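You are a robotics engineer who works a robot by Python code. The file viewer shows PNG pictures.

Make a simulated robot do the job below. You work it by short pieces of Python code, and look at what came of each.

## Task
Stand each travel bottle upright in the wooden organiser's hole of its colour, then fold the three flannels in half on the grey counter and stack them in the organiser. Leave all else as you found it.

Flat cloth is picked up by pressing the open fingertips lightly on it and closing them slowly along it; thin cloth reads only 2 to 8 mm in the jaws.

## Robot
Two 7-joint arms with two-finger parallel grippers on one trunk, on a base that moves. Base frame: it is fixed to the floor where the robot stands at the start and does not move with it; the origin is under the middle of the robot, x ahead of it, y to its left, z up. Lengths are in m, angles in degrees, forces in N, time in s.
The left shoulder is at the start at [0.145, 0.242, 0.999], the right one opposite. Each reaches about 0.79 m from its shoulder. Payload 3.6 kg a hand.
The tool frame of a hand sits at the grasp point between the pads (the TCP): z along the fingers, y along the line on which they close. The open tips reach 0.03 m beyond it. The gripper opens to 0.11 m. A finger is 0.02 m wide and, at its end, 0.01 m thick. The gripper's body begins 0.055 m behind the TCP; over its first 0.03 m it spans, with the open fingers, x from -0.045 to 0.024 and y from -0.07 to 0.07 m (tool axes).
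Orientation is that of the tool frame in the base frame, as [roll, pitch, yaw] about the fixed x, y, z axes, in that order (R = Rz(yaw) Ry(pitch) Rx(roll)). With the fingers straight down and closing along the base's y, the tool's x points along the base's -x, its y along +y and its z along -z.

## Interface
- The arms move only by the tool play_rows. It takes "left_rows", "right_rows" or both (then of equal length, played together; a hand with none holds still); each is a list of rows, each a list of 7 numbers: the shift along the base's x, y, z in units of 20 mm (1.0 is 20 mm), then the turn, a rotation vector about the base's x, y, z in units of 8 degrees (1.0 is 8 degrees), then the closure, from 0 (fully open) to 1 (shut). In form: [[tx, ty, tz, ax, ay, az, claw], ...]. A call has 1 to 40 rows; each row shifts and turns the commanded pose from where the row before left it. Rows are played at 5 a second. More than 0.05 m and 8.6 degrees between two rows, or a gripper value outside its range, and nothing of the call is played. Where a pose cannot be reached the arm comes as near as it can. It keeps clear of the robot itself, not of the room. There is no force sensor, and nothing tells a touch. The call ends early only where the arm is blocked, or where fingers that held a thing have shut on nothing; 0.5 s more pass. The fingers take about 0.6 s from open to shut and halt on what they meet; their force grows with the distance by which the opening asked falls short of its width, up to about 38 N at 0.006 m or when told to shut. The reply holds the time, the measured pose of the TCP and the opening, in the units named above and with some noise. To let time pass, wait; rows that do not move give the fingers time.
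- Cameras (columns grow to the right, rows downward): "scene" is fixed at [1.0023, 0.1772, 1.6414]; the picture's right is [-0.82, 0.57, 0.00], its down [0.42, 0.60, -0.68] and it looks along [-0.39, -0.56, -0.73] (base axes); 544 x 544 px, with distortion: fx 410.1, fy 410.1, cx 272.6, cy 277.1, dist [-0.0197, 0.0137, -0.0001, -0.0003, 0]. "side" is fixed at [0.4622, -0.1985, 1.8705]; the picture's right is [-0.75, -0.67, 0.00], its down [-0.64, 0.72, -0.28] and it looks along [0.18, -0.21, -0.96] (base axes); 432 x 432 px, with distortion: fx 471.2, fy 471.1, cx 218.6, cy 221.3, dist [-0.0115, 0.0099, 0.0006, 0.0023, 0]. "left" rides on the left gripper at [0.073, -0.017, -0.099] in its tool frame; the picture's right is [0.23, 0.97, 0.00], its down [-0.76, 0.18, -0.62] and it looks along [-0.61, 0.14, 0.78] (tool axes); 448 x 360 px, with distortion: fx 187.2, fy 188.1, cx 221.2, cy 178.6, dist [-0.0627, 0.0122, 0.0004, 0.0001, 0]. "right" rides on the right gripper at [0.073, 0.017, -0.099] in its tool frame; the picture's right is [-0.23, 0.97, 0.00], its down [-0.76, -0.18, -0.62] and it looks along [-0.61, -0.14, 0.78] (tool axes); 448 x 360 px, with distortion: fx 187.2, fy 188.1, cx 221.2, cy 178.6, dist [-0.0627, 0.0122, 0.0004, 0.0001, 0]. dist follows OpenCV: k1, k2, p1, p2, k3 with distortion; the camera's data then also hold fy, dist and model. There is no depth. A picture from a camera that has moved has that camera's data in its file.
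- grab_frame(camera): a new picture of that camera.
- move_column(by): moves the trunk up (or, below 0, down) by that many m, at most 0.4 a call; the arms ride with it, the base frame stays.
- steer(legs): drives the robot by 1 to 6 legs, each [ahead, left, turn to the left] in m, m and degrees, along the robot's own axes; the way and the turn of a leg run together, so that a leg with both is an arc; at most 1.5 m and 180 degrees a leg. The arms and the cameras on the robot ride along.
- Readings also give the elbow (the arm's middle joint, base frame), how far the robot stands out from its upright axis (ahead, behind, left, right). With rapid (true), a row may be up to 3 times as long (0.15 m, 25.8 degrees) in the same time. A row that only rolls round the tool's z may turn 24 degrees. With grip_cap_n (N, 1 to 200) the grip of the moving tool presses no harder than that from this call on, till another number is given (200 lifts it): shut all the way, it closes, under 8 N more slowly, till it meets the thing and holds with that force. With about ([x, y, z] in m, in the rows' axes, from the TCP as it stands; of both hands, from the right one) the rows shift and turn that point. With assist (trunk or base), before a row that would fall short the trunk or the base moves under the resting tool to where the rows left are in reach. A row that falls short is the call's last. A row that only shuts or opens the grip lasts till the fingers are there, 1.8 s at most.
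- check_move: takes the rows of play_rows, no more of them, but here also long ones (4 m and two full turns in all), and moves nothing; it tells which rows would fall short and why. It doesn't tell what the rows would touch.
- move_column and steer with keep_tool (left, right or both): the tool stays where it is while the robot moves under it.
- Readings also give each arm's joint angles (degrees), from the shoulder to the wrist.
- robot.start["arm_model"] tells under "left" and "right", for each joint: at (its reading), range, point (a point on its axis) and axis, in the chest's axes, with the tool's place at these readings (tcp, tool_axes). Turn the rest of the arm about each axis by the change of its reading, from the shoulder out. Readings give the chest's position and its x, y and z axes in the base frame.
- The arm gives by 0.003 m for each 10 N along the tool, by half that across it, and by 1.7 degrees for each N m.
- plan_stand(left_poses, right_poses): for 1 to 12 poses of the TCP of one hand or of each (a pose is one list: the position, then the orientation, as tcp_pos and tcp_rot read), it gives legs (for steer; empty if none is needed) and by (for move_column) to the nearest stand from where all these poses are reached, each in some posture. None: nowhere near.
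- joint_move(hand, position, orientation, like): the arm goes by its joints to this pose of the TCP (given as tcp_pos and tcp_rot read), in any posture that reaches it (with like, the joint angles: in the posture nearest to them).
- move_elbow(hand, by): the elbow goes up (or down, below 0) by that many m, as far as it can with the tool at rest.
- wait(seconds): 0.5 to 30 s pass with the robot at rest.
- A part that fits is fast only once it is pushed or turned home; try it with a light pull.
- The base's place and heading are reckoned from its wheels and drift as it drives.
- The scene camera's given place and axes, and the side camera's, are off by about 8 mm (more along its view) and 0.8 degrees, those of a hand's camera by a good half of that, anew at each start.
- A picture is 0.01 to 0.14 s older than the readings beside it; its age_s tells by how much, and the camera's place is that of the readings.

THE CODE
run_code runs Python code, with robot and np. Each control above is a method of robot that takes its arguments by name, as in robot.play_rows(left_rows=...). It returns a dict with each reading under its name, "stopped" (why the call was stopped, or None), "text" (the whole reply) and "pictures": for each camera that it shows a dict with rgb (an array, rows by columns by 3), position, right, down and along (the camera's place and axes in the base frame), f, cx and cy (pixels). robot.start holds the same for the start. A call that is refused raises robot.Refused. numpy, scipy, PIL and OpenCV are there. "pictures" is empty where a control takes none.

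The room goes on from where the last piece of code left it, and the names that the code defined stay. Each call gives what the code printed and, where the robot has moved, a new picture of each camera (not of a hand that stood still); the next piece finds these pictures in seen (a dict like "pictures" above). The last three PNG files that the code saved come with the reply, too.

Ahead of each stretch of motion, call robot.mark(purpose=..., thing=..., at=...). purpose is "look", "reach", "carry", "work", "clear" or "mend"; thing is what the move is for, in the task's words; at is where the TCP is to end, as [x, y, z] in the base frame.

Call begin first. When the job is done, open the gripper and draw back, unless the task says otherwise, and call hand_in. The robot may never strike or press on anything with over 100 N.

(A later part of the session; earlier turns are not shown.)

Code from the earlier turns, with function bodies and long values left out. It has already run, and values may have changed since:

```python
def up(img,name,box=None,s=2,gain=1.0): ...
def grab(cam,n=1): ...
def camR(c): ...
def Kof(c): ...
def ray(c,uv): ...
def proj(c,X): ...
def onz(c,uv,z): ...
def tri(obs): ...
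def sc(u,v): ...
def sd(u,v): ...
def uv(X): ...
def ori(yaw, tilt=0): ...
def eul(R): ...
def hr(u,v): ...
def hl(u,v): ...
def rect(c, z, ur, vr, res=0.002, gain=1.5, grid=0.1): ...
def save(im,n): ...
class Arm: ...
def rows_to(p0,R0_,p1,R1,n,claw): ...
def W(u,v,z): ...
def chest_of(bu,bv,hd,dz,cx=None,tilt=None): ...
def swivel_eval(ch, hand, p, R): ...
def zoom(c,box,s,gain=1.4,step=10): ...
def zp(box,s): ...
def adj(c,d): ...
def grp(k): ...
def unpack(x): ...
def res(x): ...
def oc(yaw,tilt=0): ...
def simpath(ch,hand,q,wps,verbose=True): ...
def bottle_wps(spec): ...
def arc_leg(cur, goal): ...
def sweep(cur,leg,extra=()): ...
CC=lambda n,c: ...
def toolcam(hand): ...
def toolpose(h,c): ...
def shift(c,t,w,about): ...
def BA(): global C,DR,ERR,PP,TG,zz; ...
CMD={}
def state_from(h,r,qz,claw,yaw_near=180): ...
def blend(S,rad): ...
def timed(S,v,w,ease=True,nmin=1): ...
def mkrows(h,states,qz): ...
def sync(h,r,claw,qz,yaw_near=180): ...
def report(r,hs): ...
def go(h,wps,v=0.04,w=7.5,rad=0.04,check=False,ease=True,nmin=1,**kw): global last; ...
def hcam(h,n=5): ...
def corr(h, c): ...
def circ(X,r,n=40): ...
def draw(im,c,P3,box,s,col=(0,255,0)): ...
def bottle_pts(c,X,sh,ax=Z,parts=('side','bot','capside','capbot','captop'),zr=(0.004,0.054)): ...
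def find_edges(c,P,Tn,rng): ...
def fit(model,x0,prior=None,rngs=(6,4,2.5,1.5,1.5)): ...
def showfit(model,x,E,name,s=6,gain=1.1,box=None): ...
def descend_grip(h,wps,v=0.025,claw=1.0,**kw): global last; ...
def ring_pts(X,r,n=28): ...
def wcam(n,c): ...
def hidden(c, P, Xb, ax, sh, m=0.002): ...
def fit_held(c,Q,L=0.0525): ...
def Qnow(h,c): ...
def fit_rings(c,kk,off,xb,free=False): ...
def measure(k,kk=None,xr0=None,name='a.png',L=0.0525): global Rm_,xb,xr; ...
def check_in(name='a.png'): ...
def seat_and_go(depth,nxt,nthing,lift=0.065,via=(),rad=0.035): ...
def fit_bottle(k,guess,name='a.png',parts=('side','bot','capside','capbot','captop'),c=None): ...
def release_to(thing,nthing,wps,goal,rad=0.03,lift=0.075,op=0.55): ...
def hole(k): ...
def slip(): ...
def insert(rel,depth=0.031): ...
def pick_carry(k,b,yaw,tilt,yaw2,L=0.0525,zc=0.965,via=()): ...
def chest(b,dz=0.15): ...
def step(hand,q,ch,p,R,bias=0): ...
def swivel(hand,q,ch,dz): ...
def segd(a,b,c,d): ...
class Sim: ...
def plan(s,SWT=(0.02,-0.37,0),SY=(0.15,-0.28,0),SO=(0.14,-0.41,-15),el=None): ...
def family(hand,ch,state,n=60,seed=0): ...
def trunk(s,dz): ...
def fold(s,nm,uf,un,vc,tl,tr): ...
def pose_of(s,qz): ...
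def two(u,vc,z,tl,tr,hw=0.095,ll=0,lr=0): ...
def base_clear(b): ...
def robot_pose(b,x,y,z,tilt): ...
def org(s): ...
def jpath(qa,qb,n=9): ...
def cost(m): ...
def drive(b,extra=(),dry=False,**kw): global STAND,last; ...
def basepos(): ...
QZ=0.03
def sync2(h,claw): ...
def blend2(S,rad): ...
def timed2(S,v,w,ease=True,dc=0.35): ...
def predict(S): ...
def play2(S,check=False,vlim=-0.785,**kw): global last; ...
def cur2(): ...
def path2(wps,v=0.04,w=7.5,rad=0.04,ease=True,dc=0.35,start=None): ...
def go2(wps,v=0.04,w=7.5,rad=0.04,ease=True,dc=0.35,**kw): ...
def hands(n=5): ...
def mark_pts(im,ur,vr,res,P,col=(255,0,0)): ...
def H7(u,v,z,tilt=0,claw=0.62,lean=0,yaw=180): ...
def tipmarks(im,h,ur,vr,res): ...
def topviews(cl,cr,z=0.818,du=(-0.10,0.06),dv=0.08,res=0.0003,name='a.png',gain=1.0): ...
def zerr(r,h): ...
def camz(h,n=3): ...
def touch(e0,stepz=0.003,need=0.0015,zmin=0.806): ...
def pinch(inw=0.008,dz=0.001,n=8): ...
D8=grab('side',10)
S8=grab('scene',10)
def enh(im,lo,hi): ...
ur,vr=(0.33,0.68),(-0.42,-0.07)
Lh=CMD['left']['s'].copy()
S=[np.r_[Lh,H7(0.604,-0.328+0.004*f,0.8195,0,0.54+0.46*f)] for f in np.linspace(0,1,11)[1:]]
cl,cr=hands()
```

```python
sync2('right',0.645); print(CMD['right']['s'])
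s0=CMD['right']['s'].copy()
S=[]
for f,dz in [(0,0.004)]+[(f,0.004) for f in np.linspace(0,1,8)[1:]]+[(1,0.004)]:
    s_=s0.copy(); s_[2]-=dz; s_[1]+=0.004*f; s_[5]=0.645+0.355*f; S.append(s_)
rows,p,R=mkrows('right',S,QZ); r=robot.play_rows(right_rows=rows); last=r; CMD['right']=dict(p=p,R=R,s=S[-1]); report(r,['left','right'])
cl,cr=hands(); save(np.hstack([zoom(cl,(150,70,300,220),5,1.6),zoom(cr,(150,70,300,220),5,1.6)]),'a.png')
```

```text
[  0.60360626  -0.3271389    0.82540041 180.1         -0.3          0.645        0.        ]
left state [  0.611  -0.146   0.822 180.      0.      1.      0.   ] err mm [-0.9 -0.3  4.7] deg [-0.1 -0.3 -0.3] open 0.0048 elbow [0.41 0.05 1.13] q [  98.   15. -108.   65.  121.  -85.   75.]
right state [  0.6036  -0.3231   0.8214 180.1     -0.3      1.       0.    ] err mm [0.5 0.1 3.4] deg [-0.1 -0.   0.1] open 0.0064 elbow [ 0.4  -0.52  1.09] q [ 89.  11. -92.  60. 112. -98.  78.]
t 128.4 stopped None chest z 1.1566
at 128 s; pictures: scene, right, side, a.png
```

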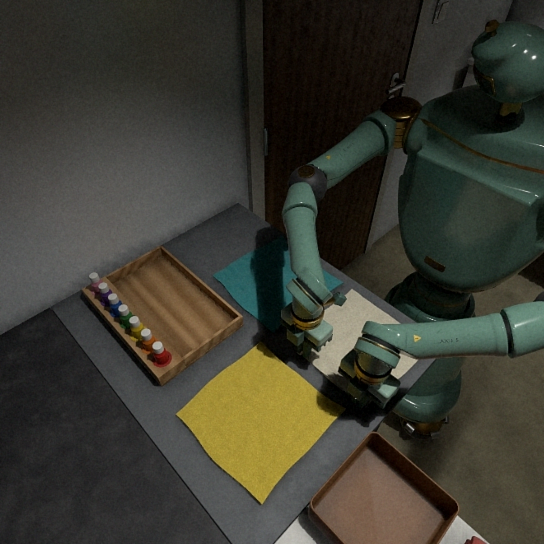

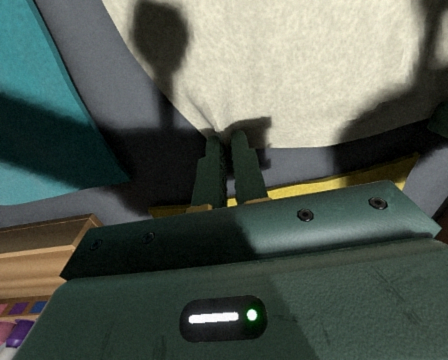

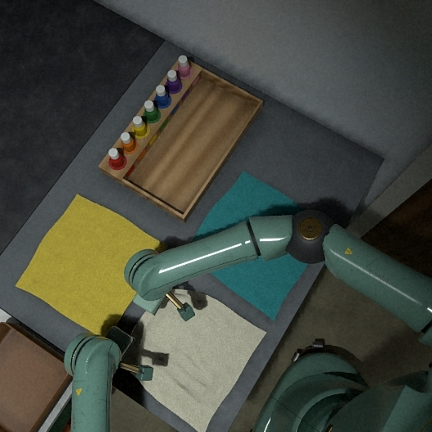

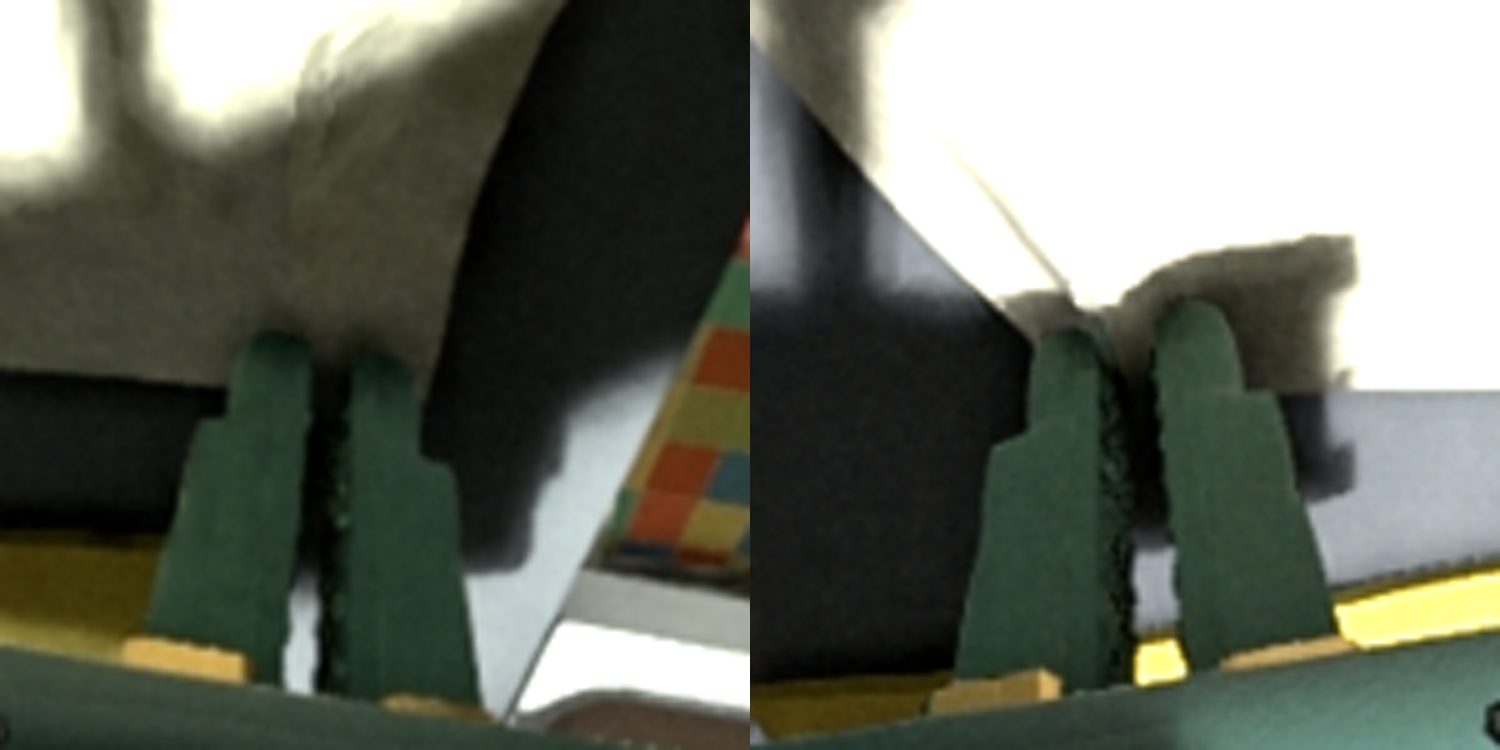

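```python
robot.mark(purpose='work',thing='white flannel',at=[float(a) for a in W(0.36,-0.323,0.865)])
def arc(sL,sR,eL,eR,h=0.095,n=24):
    out=[]
    for t in np.linspace(0,np.pi,n+1):
        f=(1-np.cos(t))/2; f=0.6*f+0.4*t/np.pi
        a=sL+(eL-sL)*f; b=sR+(eR-sR)*f; a[2]+=h*np.sin(t); b[2]+=h*np.sin(t); out.append(np.r_[a,b])
    return np.array(out)
sL=CMD['left']['s'].copy(); sR=CMD['right']['s'].copy()
eL=H7(0.372,sL[1],0.842,20,1); eR=H7(0.372,sR[1],0.842,20,1)
AR=arc(sL,sR,eL,eR); S=timed2(AR,0.02,6); print(len(S)); play2(S,check=True)
k=len(S)//2-1; r=play2(S[:k]); REST=S[k:]
def look(ur,vr,z=0.82,name='b.png',res=0.0005,grid=0.05,n=5,gain=1.4):
    global Dn,Sn
    Dn=grab('side',n); Sn=grab('scene',n)
    save(np.hstack([rect(wcam('side',Dn),z,ur,vr,res,gain,grid),rect(wcam('scene',Sn),z,ur,vr,res,gain,grid)]),name)
look((0.30,0.66),(-0.42,-0.06))
```

```text
18
NOT PLAYED rows 18 every row is in reach | model: right elbow v min -0.610, elbow z min 1.095, err 0.000
left state [  0.5116  -0.146    0.9233 180.       8.321    1.       0.    ] err mm [-0.  -0.7  3.4] deg [ 0.1 -0.5 -0.4] open 0.0046 elbow [0.39 0.12 1.22] q [ 116.   28. -110.  107.  115.  -86.  104.]
right state [  0.5072  -0.3231   0.9229 180.0584   8.1458   1.       0.    ] err mm [-0.1  1.6 -1.4] deg [ 0.2 -0.1 -0.1] open 0.0058 elbow [ 0.38 -0.6   1.16] q [ 102.   26.  -95.  104.  114. -101.  109.]
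t 130.5 stopped None chest z 1.1565
at 131 s; pictures: scene, right, left, side, b.png
```

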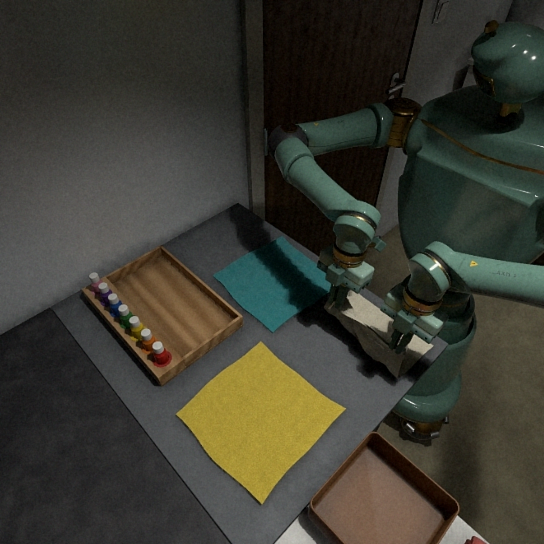

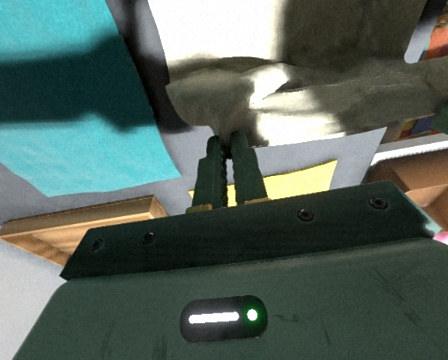

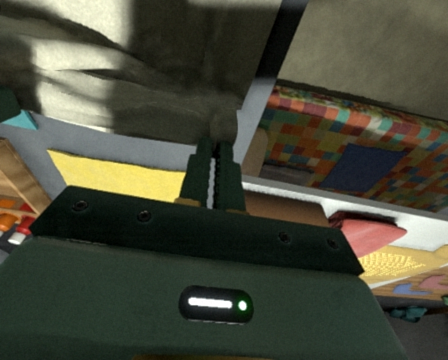

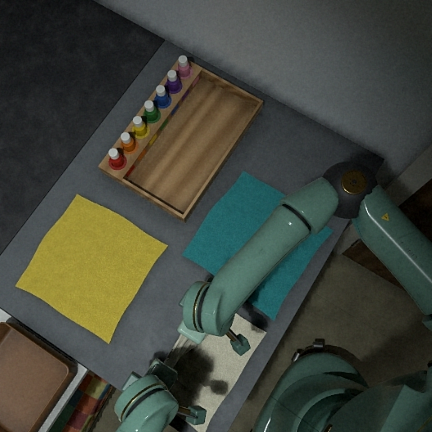

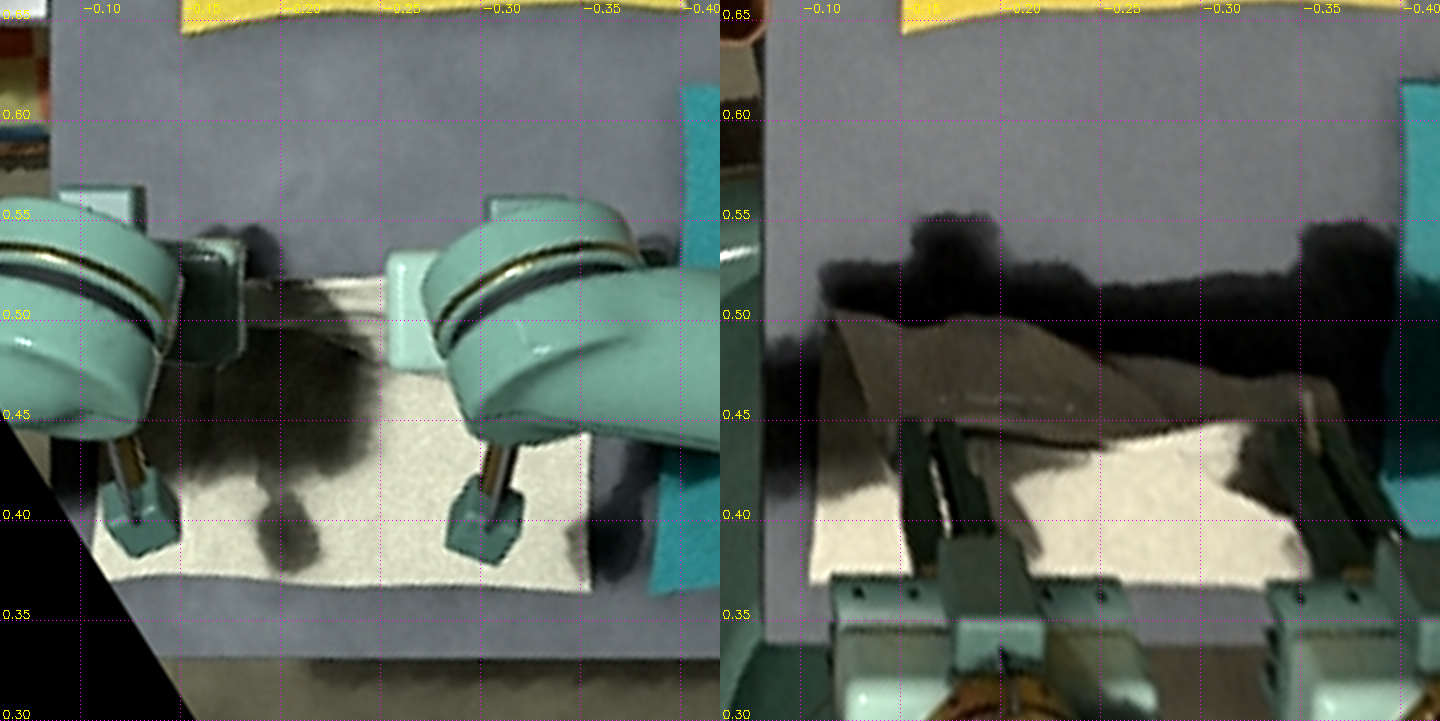

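```python
def rebase(h):
    # take the measured position as the commanded one (in free air)
    d=np.array(last[h+'_tcp_pos'])-CMD[h]['p']; CMD[h]['p']=CMD[h]['p']+d; CMD[h]['s'][:3]+=uv(d)
rebase('left'); rebase('right')
r=play2(REST)
look((0.28,0.60),(-0.42,-0.06))
cl,cr=hands(); save(np.hstack([zoom(cl,(100,20,340,220),3,1.6),zoom(cr,(100,20,340,220),3,1.6)]),'a.png')
save(zoom(Sn,(290,250,470,420),6,1.8),'c.png')
```

```text
left state [  0.372  -0.146   0.842 180.     20.      1.      0.   ] err mm [ 0.6 -1.1  0.5] deg [-0.  -0.3 -0.1] open 0.0048 elbow [0.4  0.09 1.18] q [ 109.   21. -124.  139.   80.  -90.  154.]
right state [  0.372   -0.3231   0.842  180.      20.       1.       0.    ] err mm [0.5 1.  0.1] deg [ 0.5 -0.1  0.2] open 0.006 elbow [ 0.38 -0.59  1.12] q [  95.   24. -111.  136.   84. -104.  149.]
t 133.0 stopped None chest z 1.1571
at 133 s; pictures: scene, right, left, side, b.png, a.png, c.png
```

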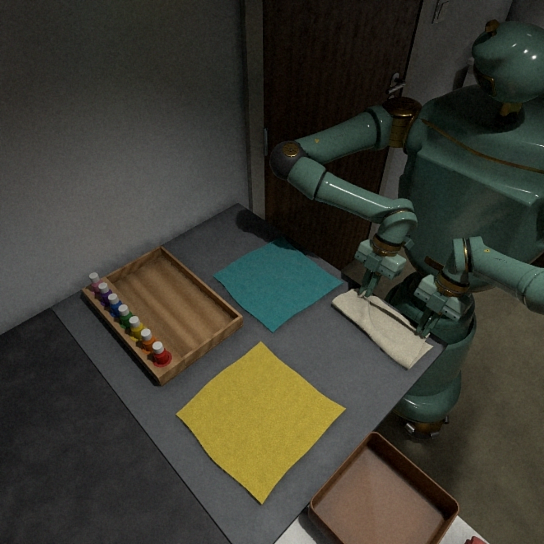

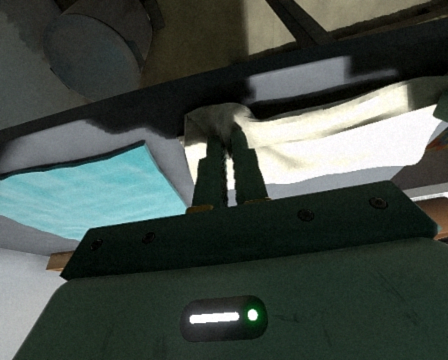

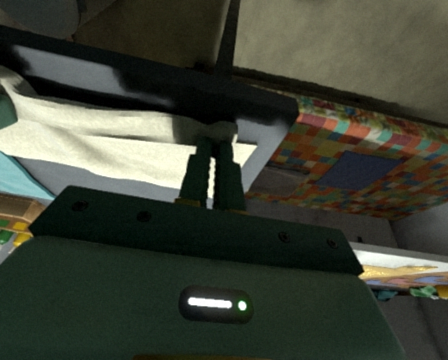

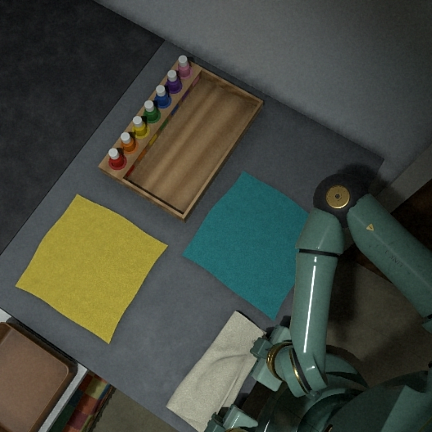

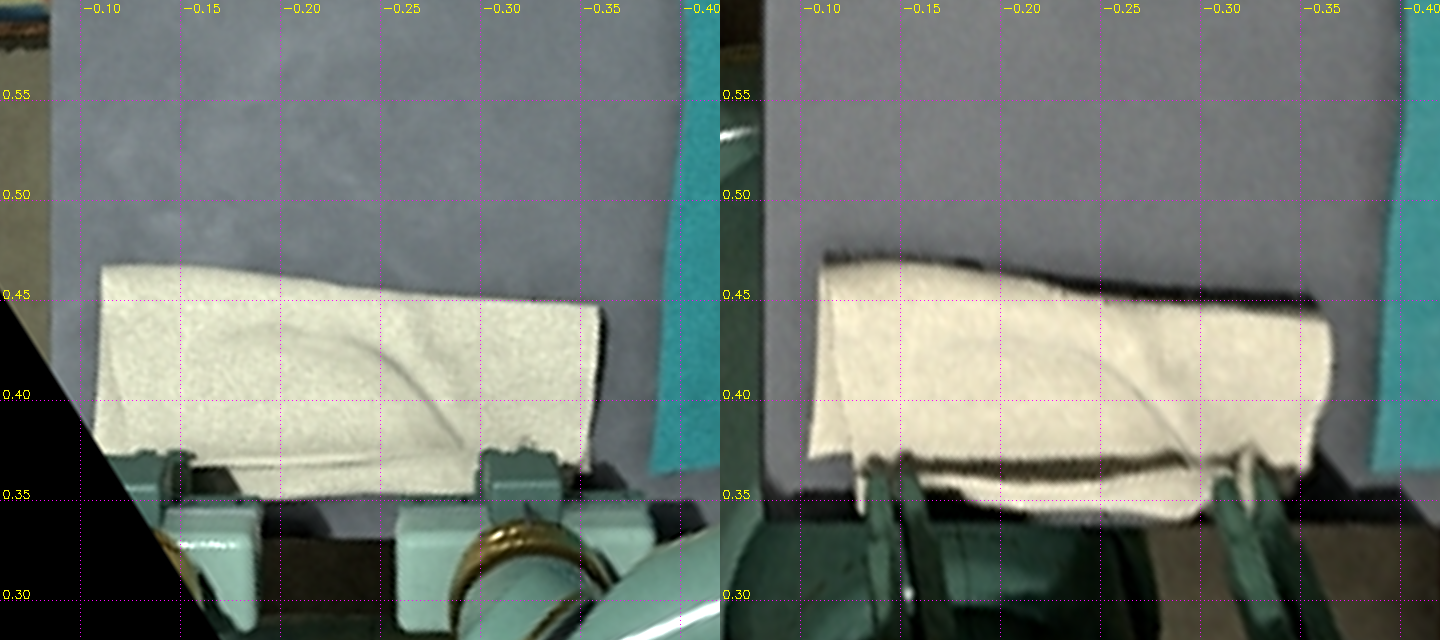

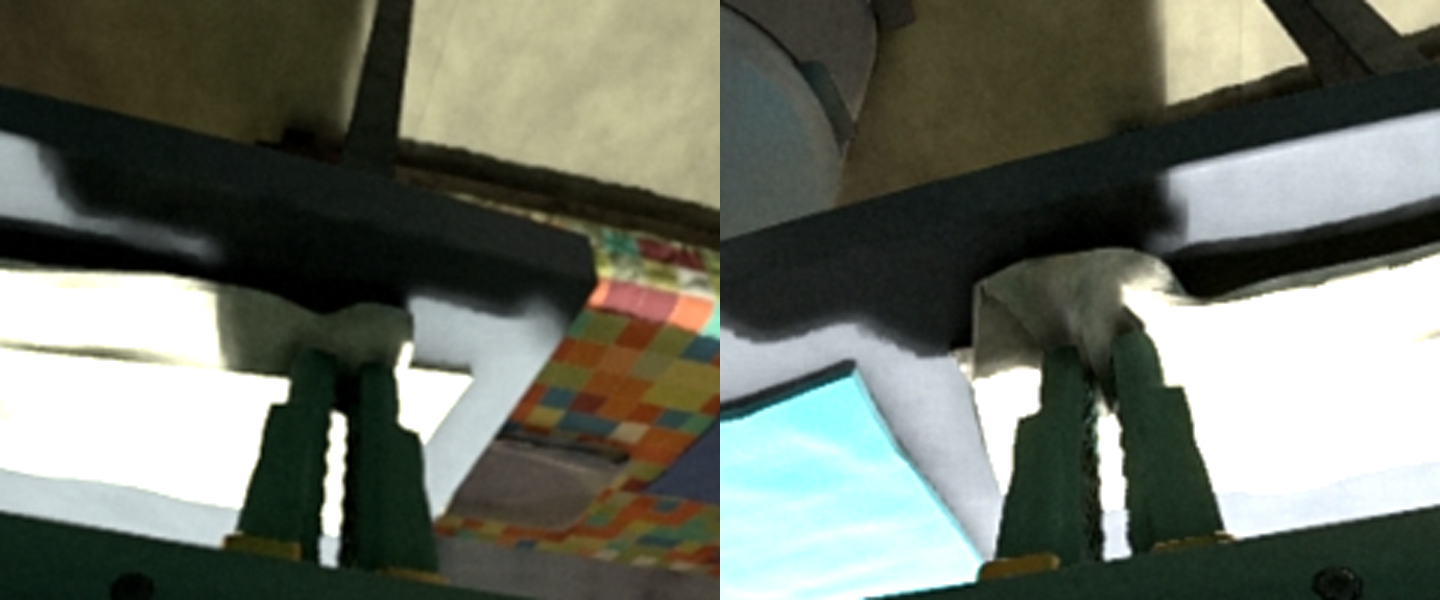

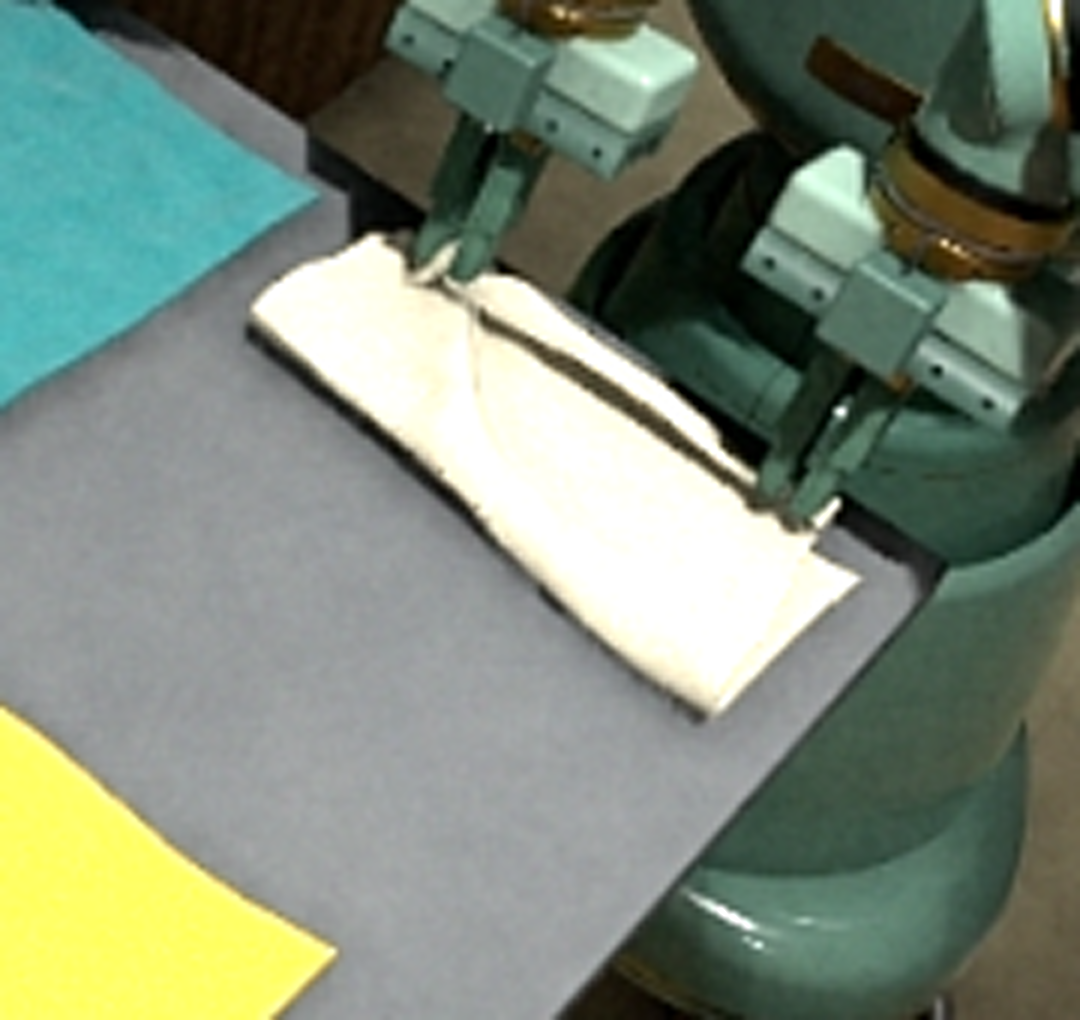

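```python
vL,vR=CMD['left']['s'][1],CMD['right']['s'][1]
robot.mark(purpose='mend',thing='white flannel',at=[float(a) for a in W(0.40,-0.323,0.87)])
r=go2([(H7(0.43,vL,0.895,25,1),H7(0.43,vR,0.895,25,1)),(H7(0.50,vL,0.91,25,1),H7(0.50,vR,0.91,25,1)),(H7(0.545,vL,0.885,25,1),H7(0.55,vR,0.885,25,1))],v=0.022,rad=0.04)
look((0.30,0.62),(-0.42,-0.06))
save(zoom(Sn,(290,250,470,420),6,1.8),'c.png')
```

```text
left state [  0.545  -0.146   0.885 180.     25.      1.      0.   ] err mm [ 0.5  0.1 -0.6] deg [-0.1 -0.  -0.2] open 0.0046 elbow [0.39 0.11 1.2 ] q [ 111.   27. -116.  112.   86.  -78.  116.]
right state [  0.55    -0.3231   0.885  180.      25.       1.       0.    ] err mm [ 0.4  0.8 -0.6] deg [0.4 0.2 0.3] open 0.0059 elbow [ 0.38 -0.6   1.13] q [ 97.  26. -99. 107.  86. -92. 112.]
t 135.6 stopped None chest z 1.157
at 136 s; pictures: scene, right, left, side, b.png, c.png
```

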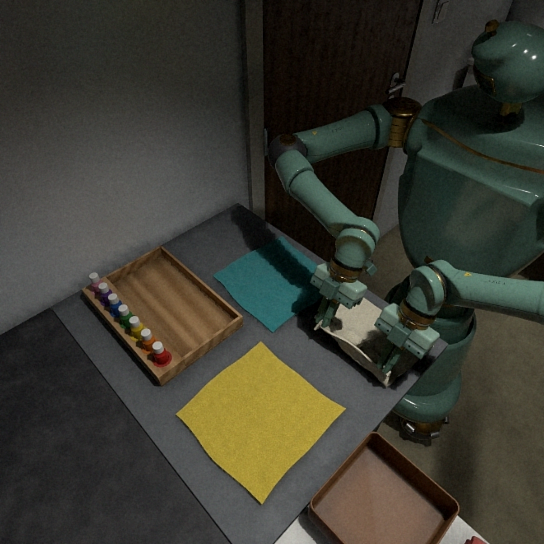

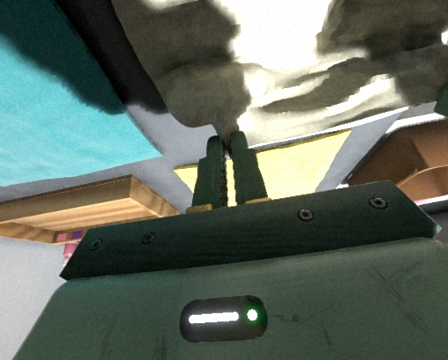

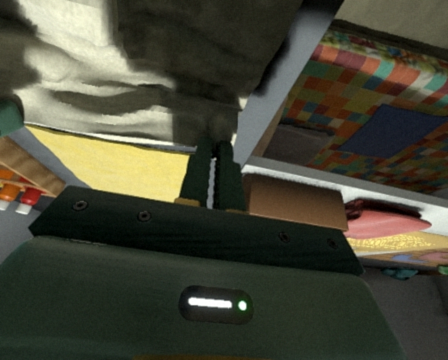

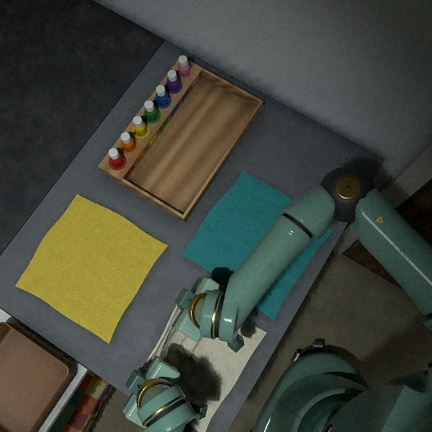

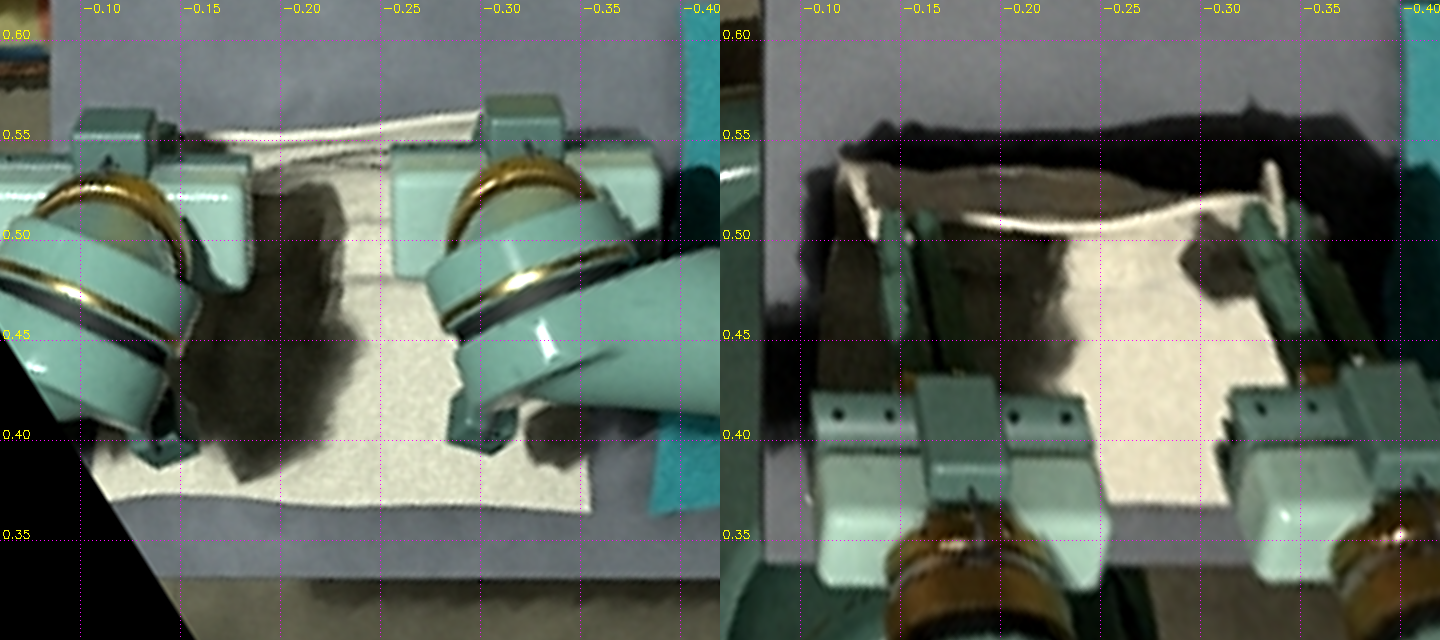

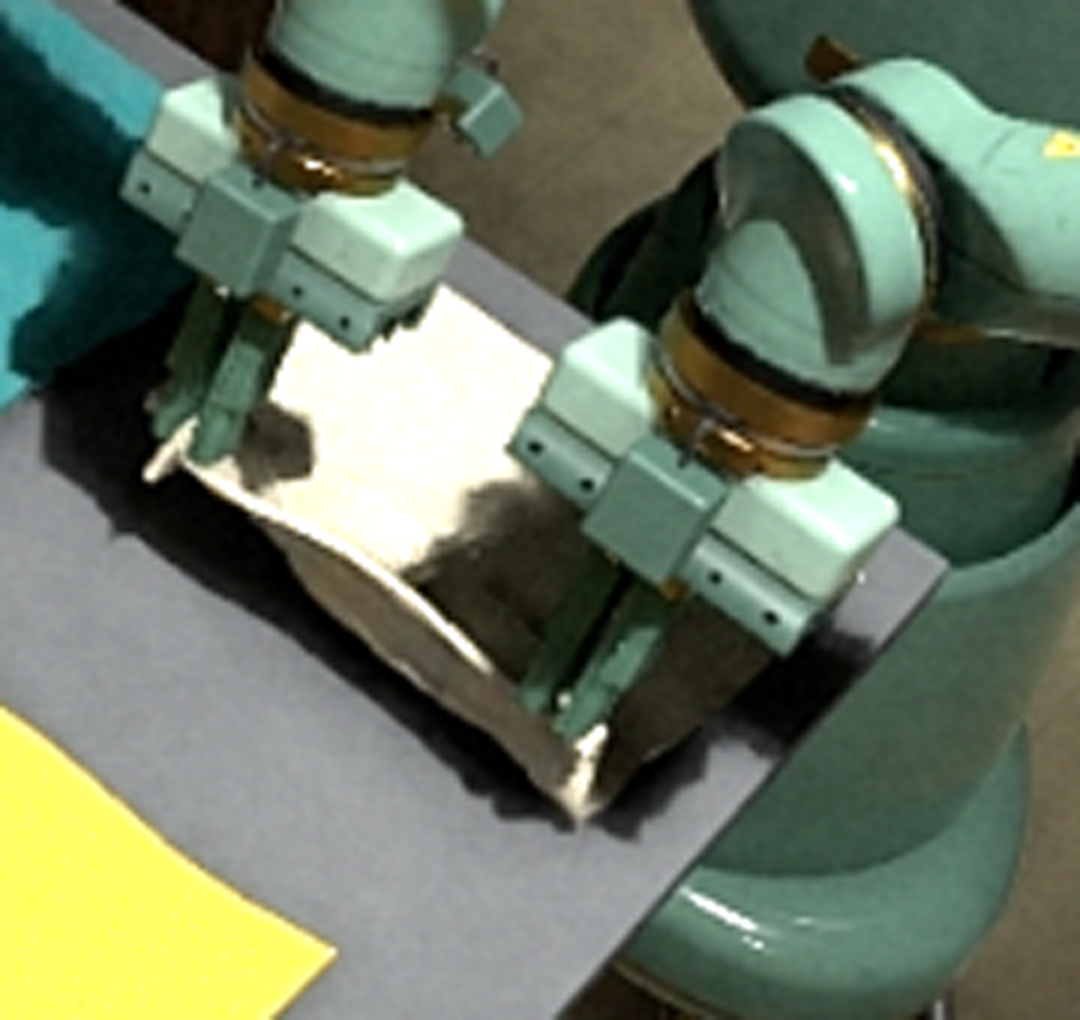

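```python
robot.mark(purpose='work',thing='white flannel',at=[float(a) for a in W(0.41,-0.323,0.88)])
r=go2([(H7(0.485,vL,0.90,32,1),H7(0.495,vR,0.893,32,1)),(H7(0.418,vL,0.862,38,1),H7(0.43,vR,0.862,38,1))],v=0.02,rad=0.04)
look((0.30,0.62),(-0.42,-0.06))
save(zoom(Sn,(290,250,470,420),6,1.4),'c.png')
cl,cr=hands(); save(np.hstack([zoom(cl,(100,20,340,220),3,1.3),zoom(cr,(100,20,340,220),3,1.3)]),'a.png')
```

```text
left state [  0.418  -0.146   0.862 180.     38.      1.      0.   ] err mm [ 0.4 -1.   0.1] deg [ 0.  -0.3 -0.5] open 0.0048 elbow [0.4  0.09 1.15] q [ 102.   23. -121.  140.   72. -112.  164.]
right state [  0.43    -0.3231   0.862  180.      38.       1.       0.    ] err mm [1.2 0.9 0.8] deg [ 0.5 -0.   0.4] open 0.006 elbow [ 0.38 -0.59  1.11] q [  94.   24. -112.  136.   71. -114.  154.]
t 138.0 stopped None chest z 1.1568
at 138 s; pictures: scene, right, left, side, b.png, c.png, a.png
```

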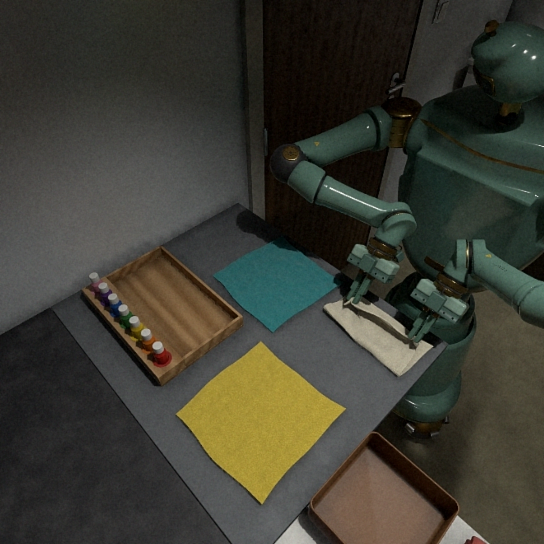

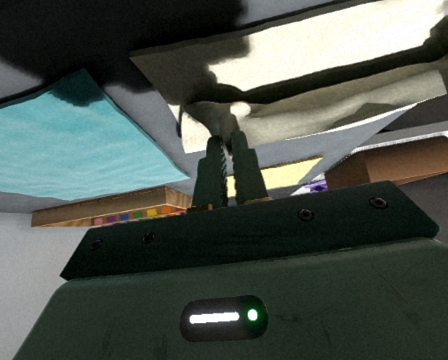

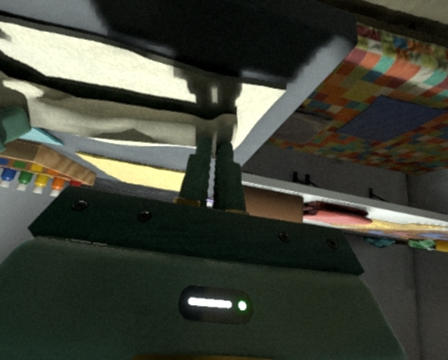

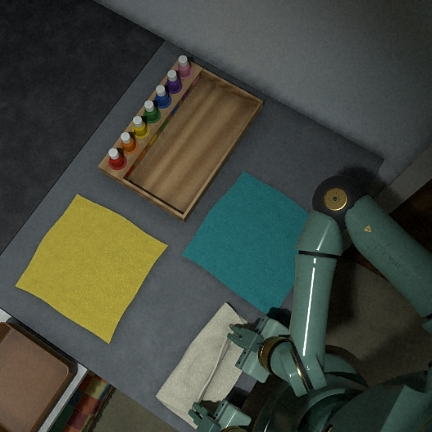

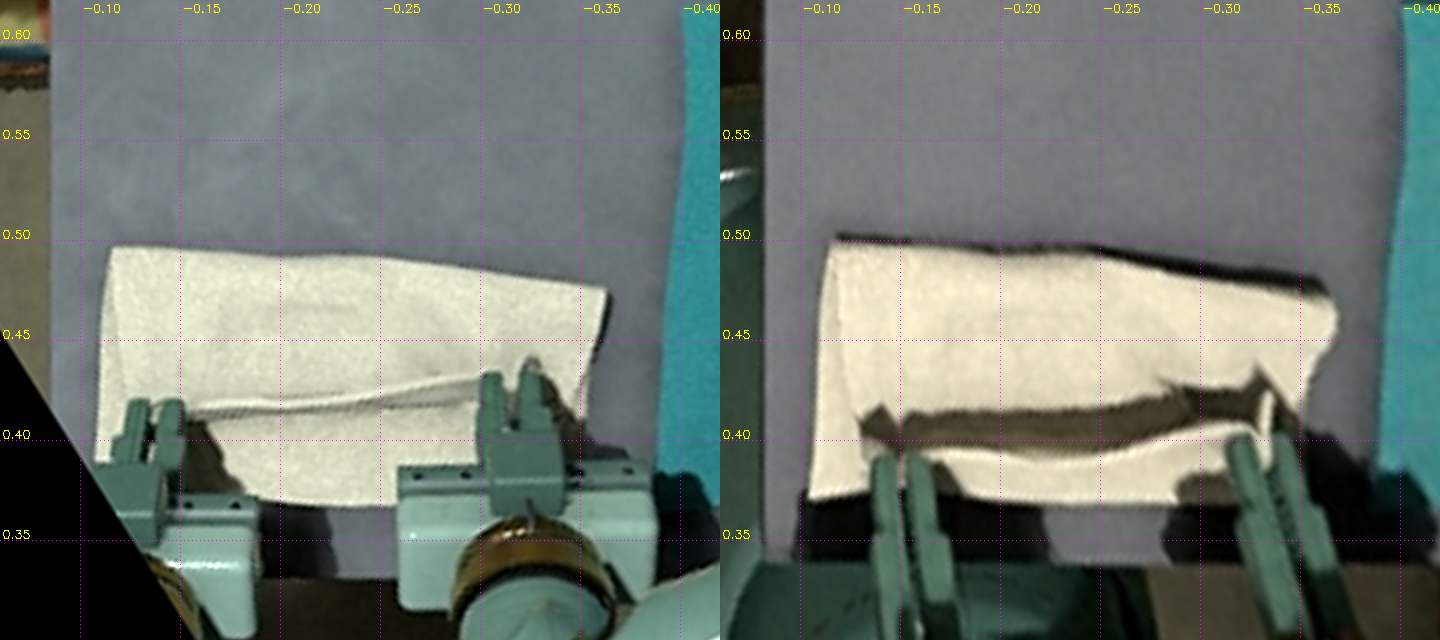

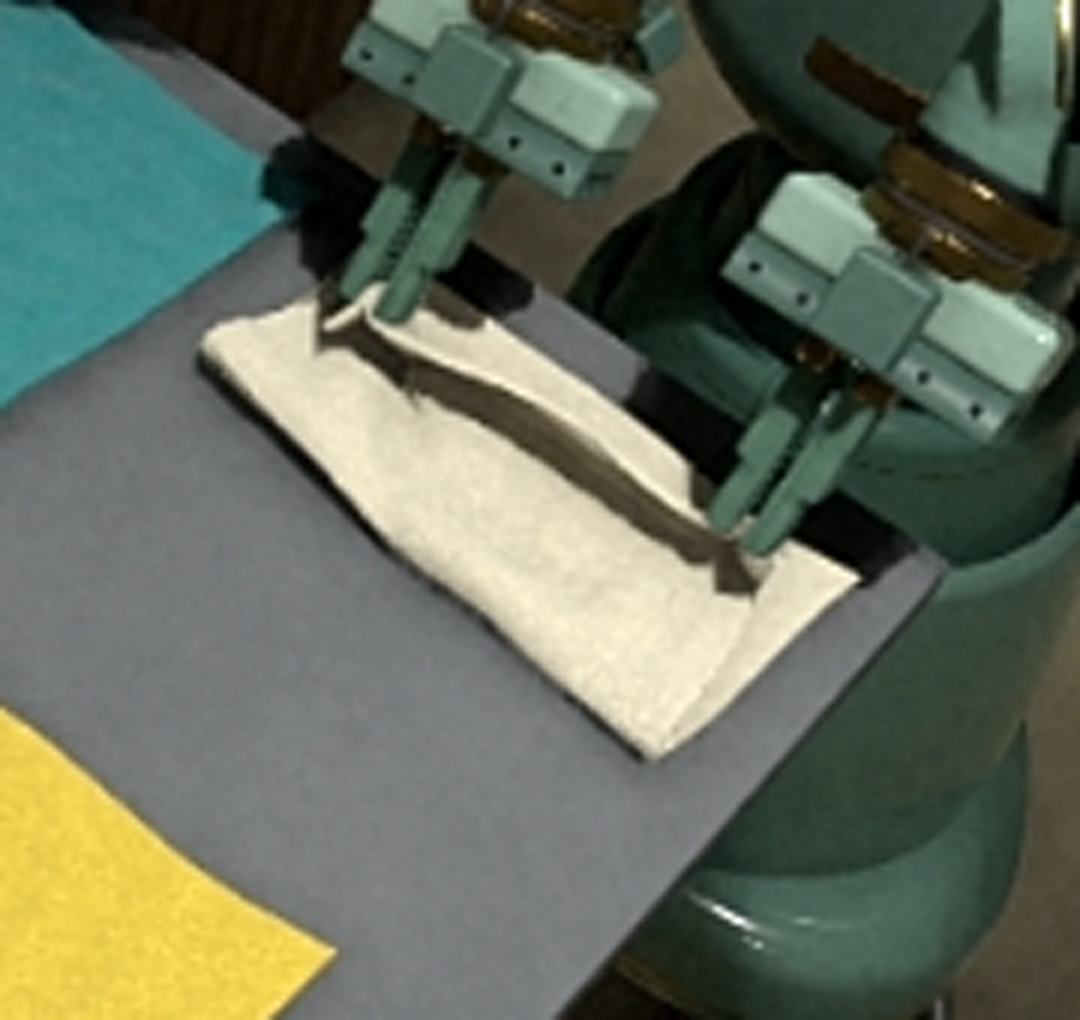

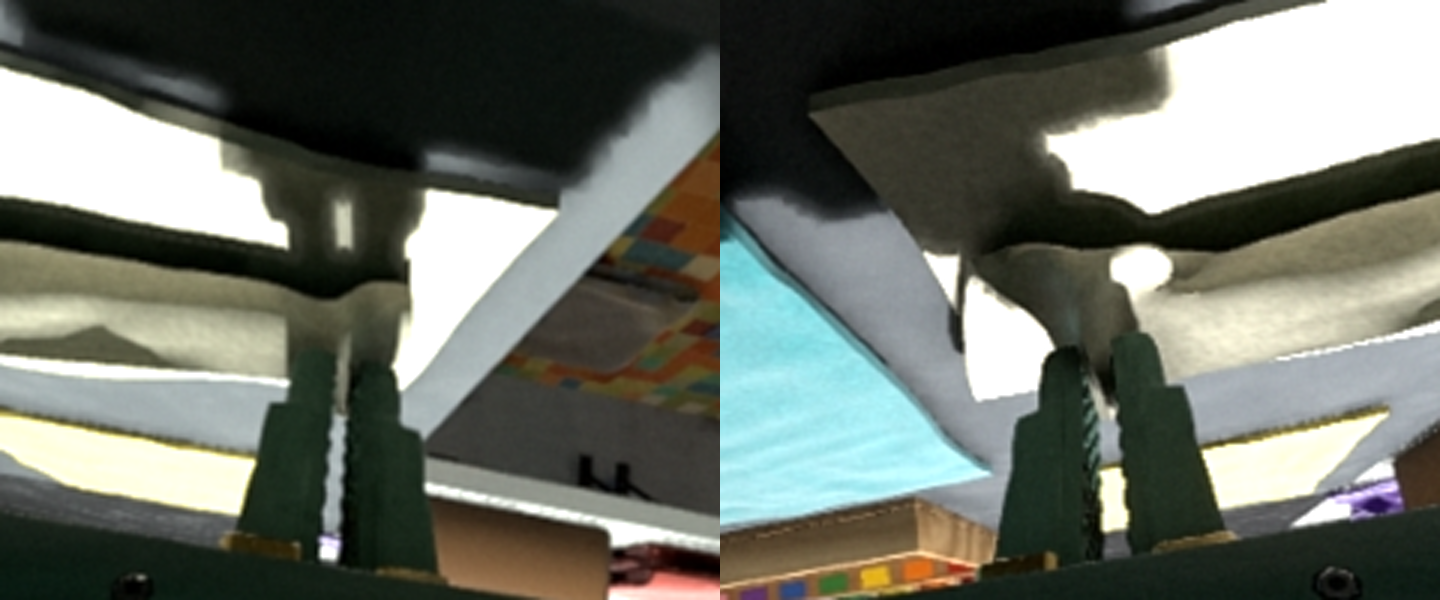

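```python
robot.mark(purpose='clear',thing='white flannel',at=[float(a) for a in W(0.40,-0.323,0.94)])
S=np.array([np.r_[H7(0.412,vL,0.865,37,1),H7(0.424,vR,0.865,38,1)],
 np.r_[H7(0.402,vL,0.875,34,0.65),H7(0.412,vR,0.875,36,0.65)],
 np.r_[H7(0.396,vL,0.892,30,0.6),H7(0.402,vR,0.892,32,0.6)],
 np.r_[H7(0.396,vL,0.91,25,0.6),H7(0.398,vR,0.91,27,0.6)]])
r=play2(S)
look((0.30,0.62),(-0.42,-0.06))
save(zoom(Sn,(290,250,470,420),6,1.3),'c.png')
```

```text
left state [  0.396  -0.146   0.91  180.     25.      0.6     0.   ] err mm [ 0.7  1.9 -0.7] deg [ 0.2 -0.4 -0.2] open 0.0437 elbow [0.39 0.12 1.19] q [ 108.   28. -109.  142.   93. -105.  151.]
right state [  0.398   -0.3231   0.91   180.      27.       0.6      0.    ] err mm [ 1.6 -1.4  0.3] deg [-0.1  0.2 -0. ] open 0.044 elbow [ 0.38 -0.6   1.16] q [ 103.   26. -104.  139.   94. -111.  151.]
t 139.3 stopped None chest z 1.1572
at 139 s; pictures: scene, right, left, side, b.png, c.png
```

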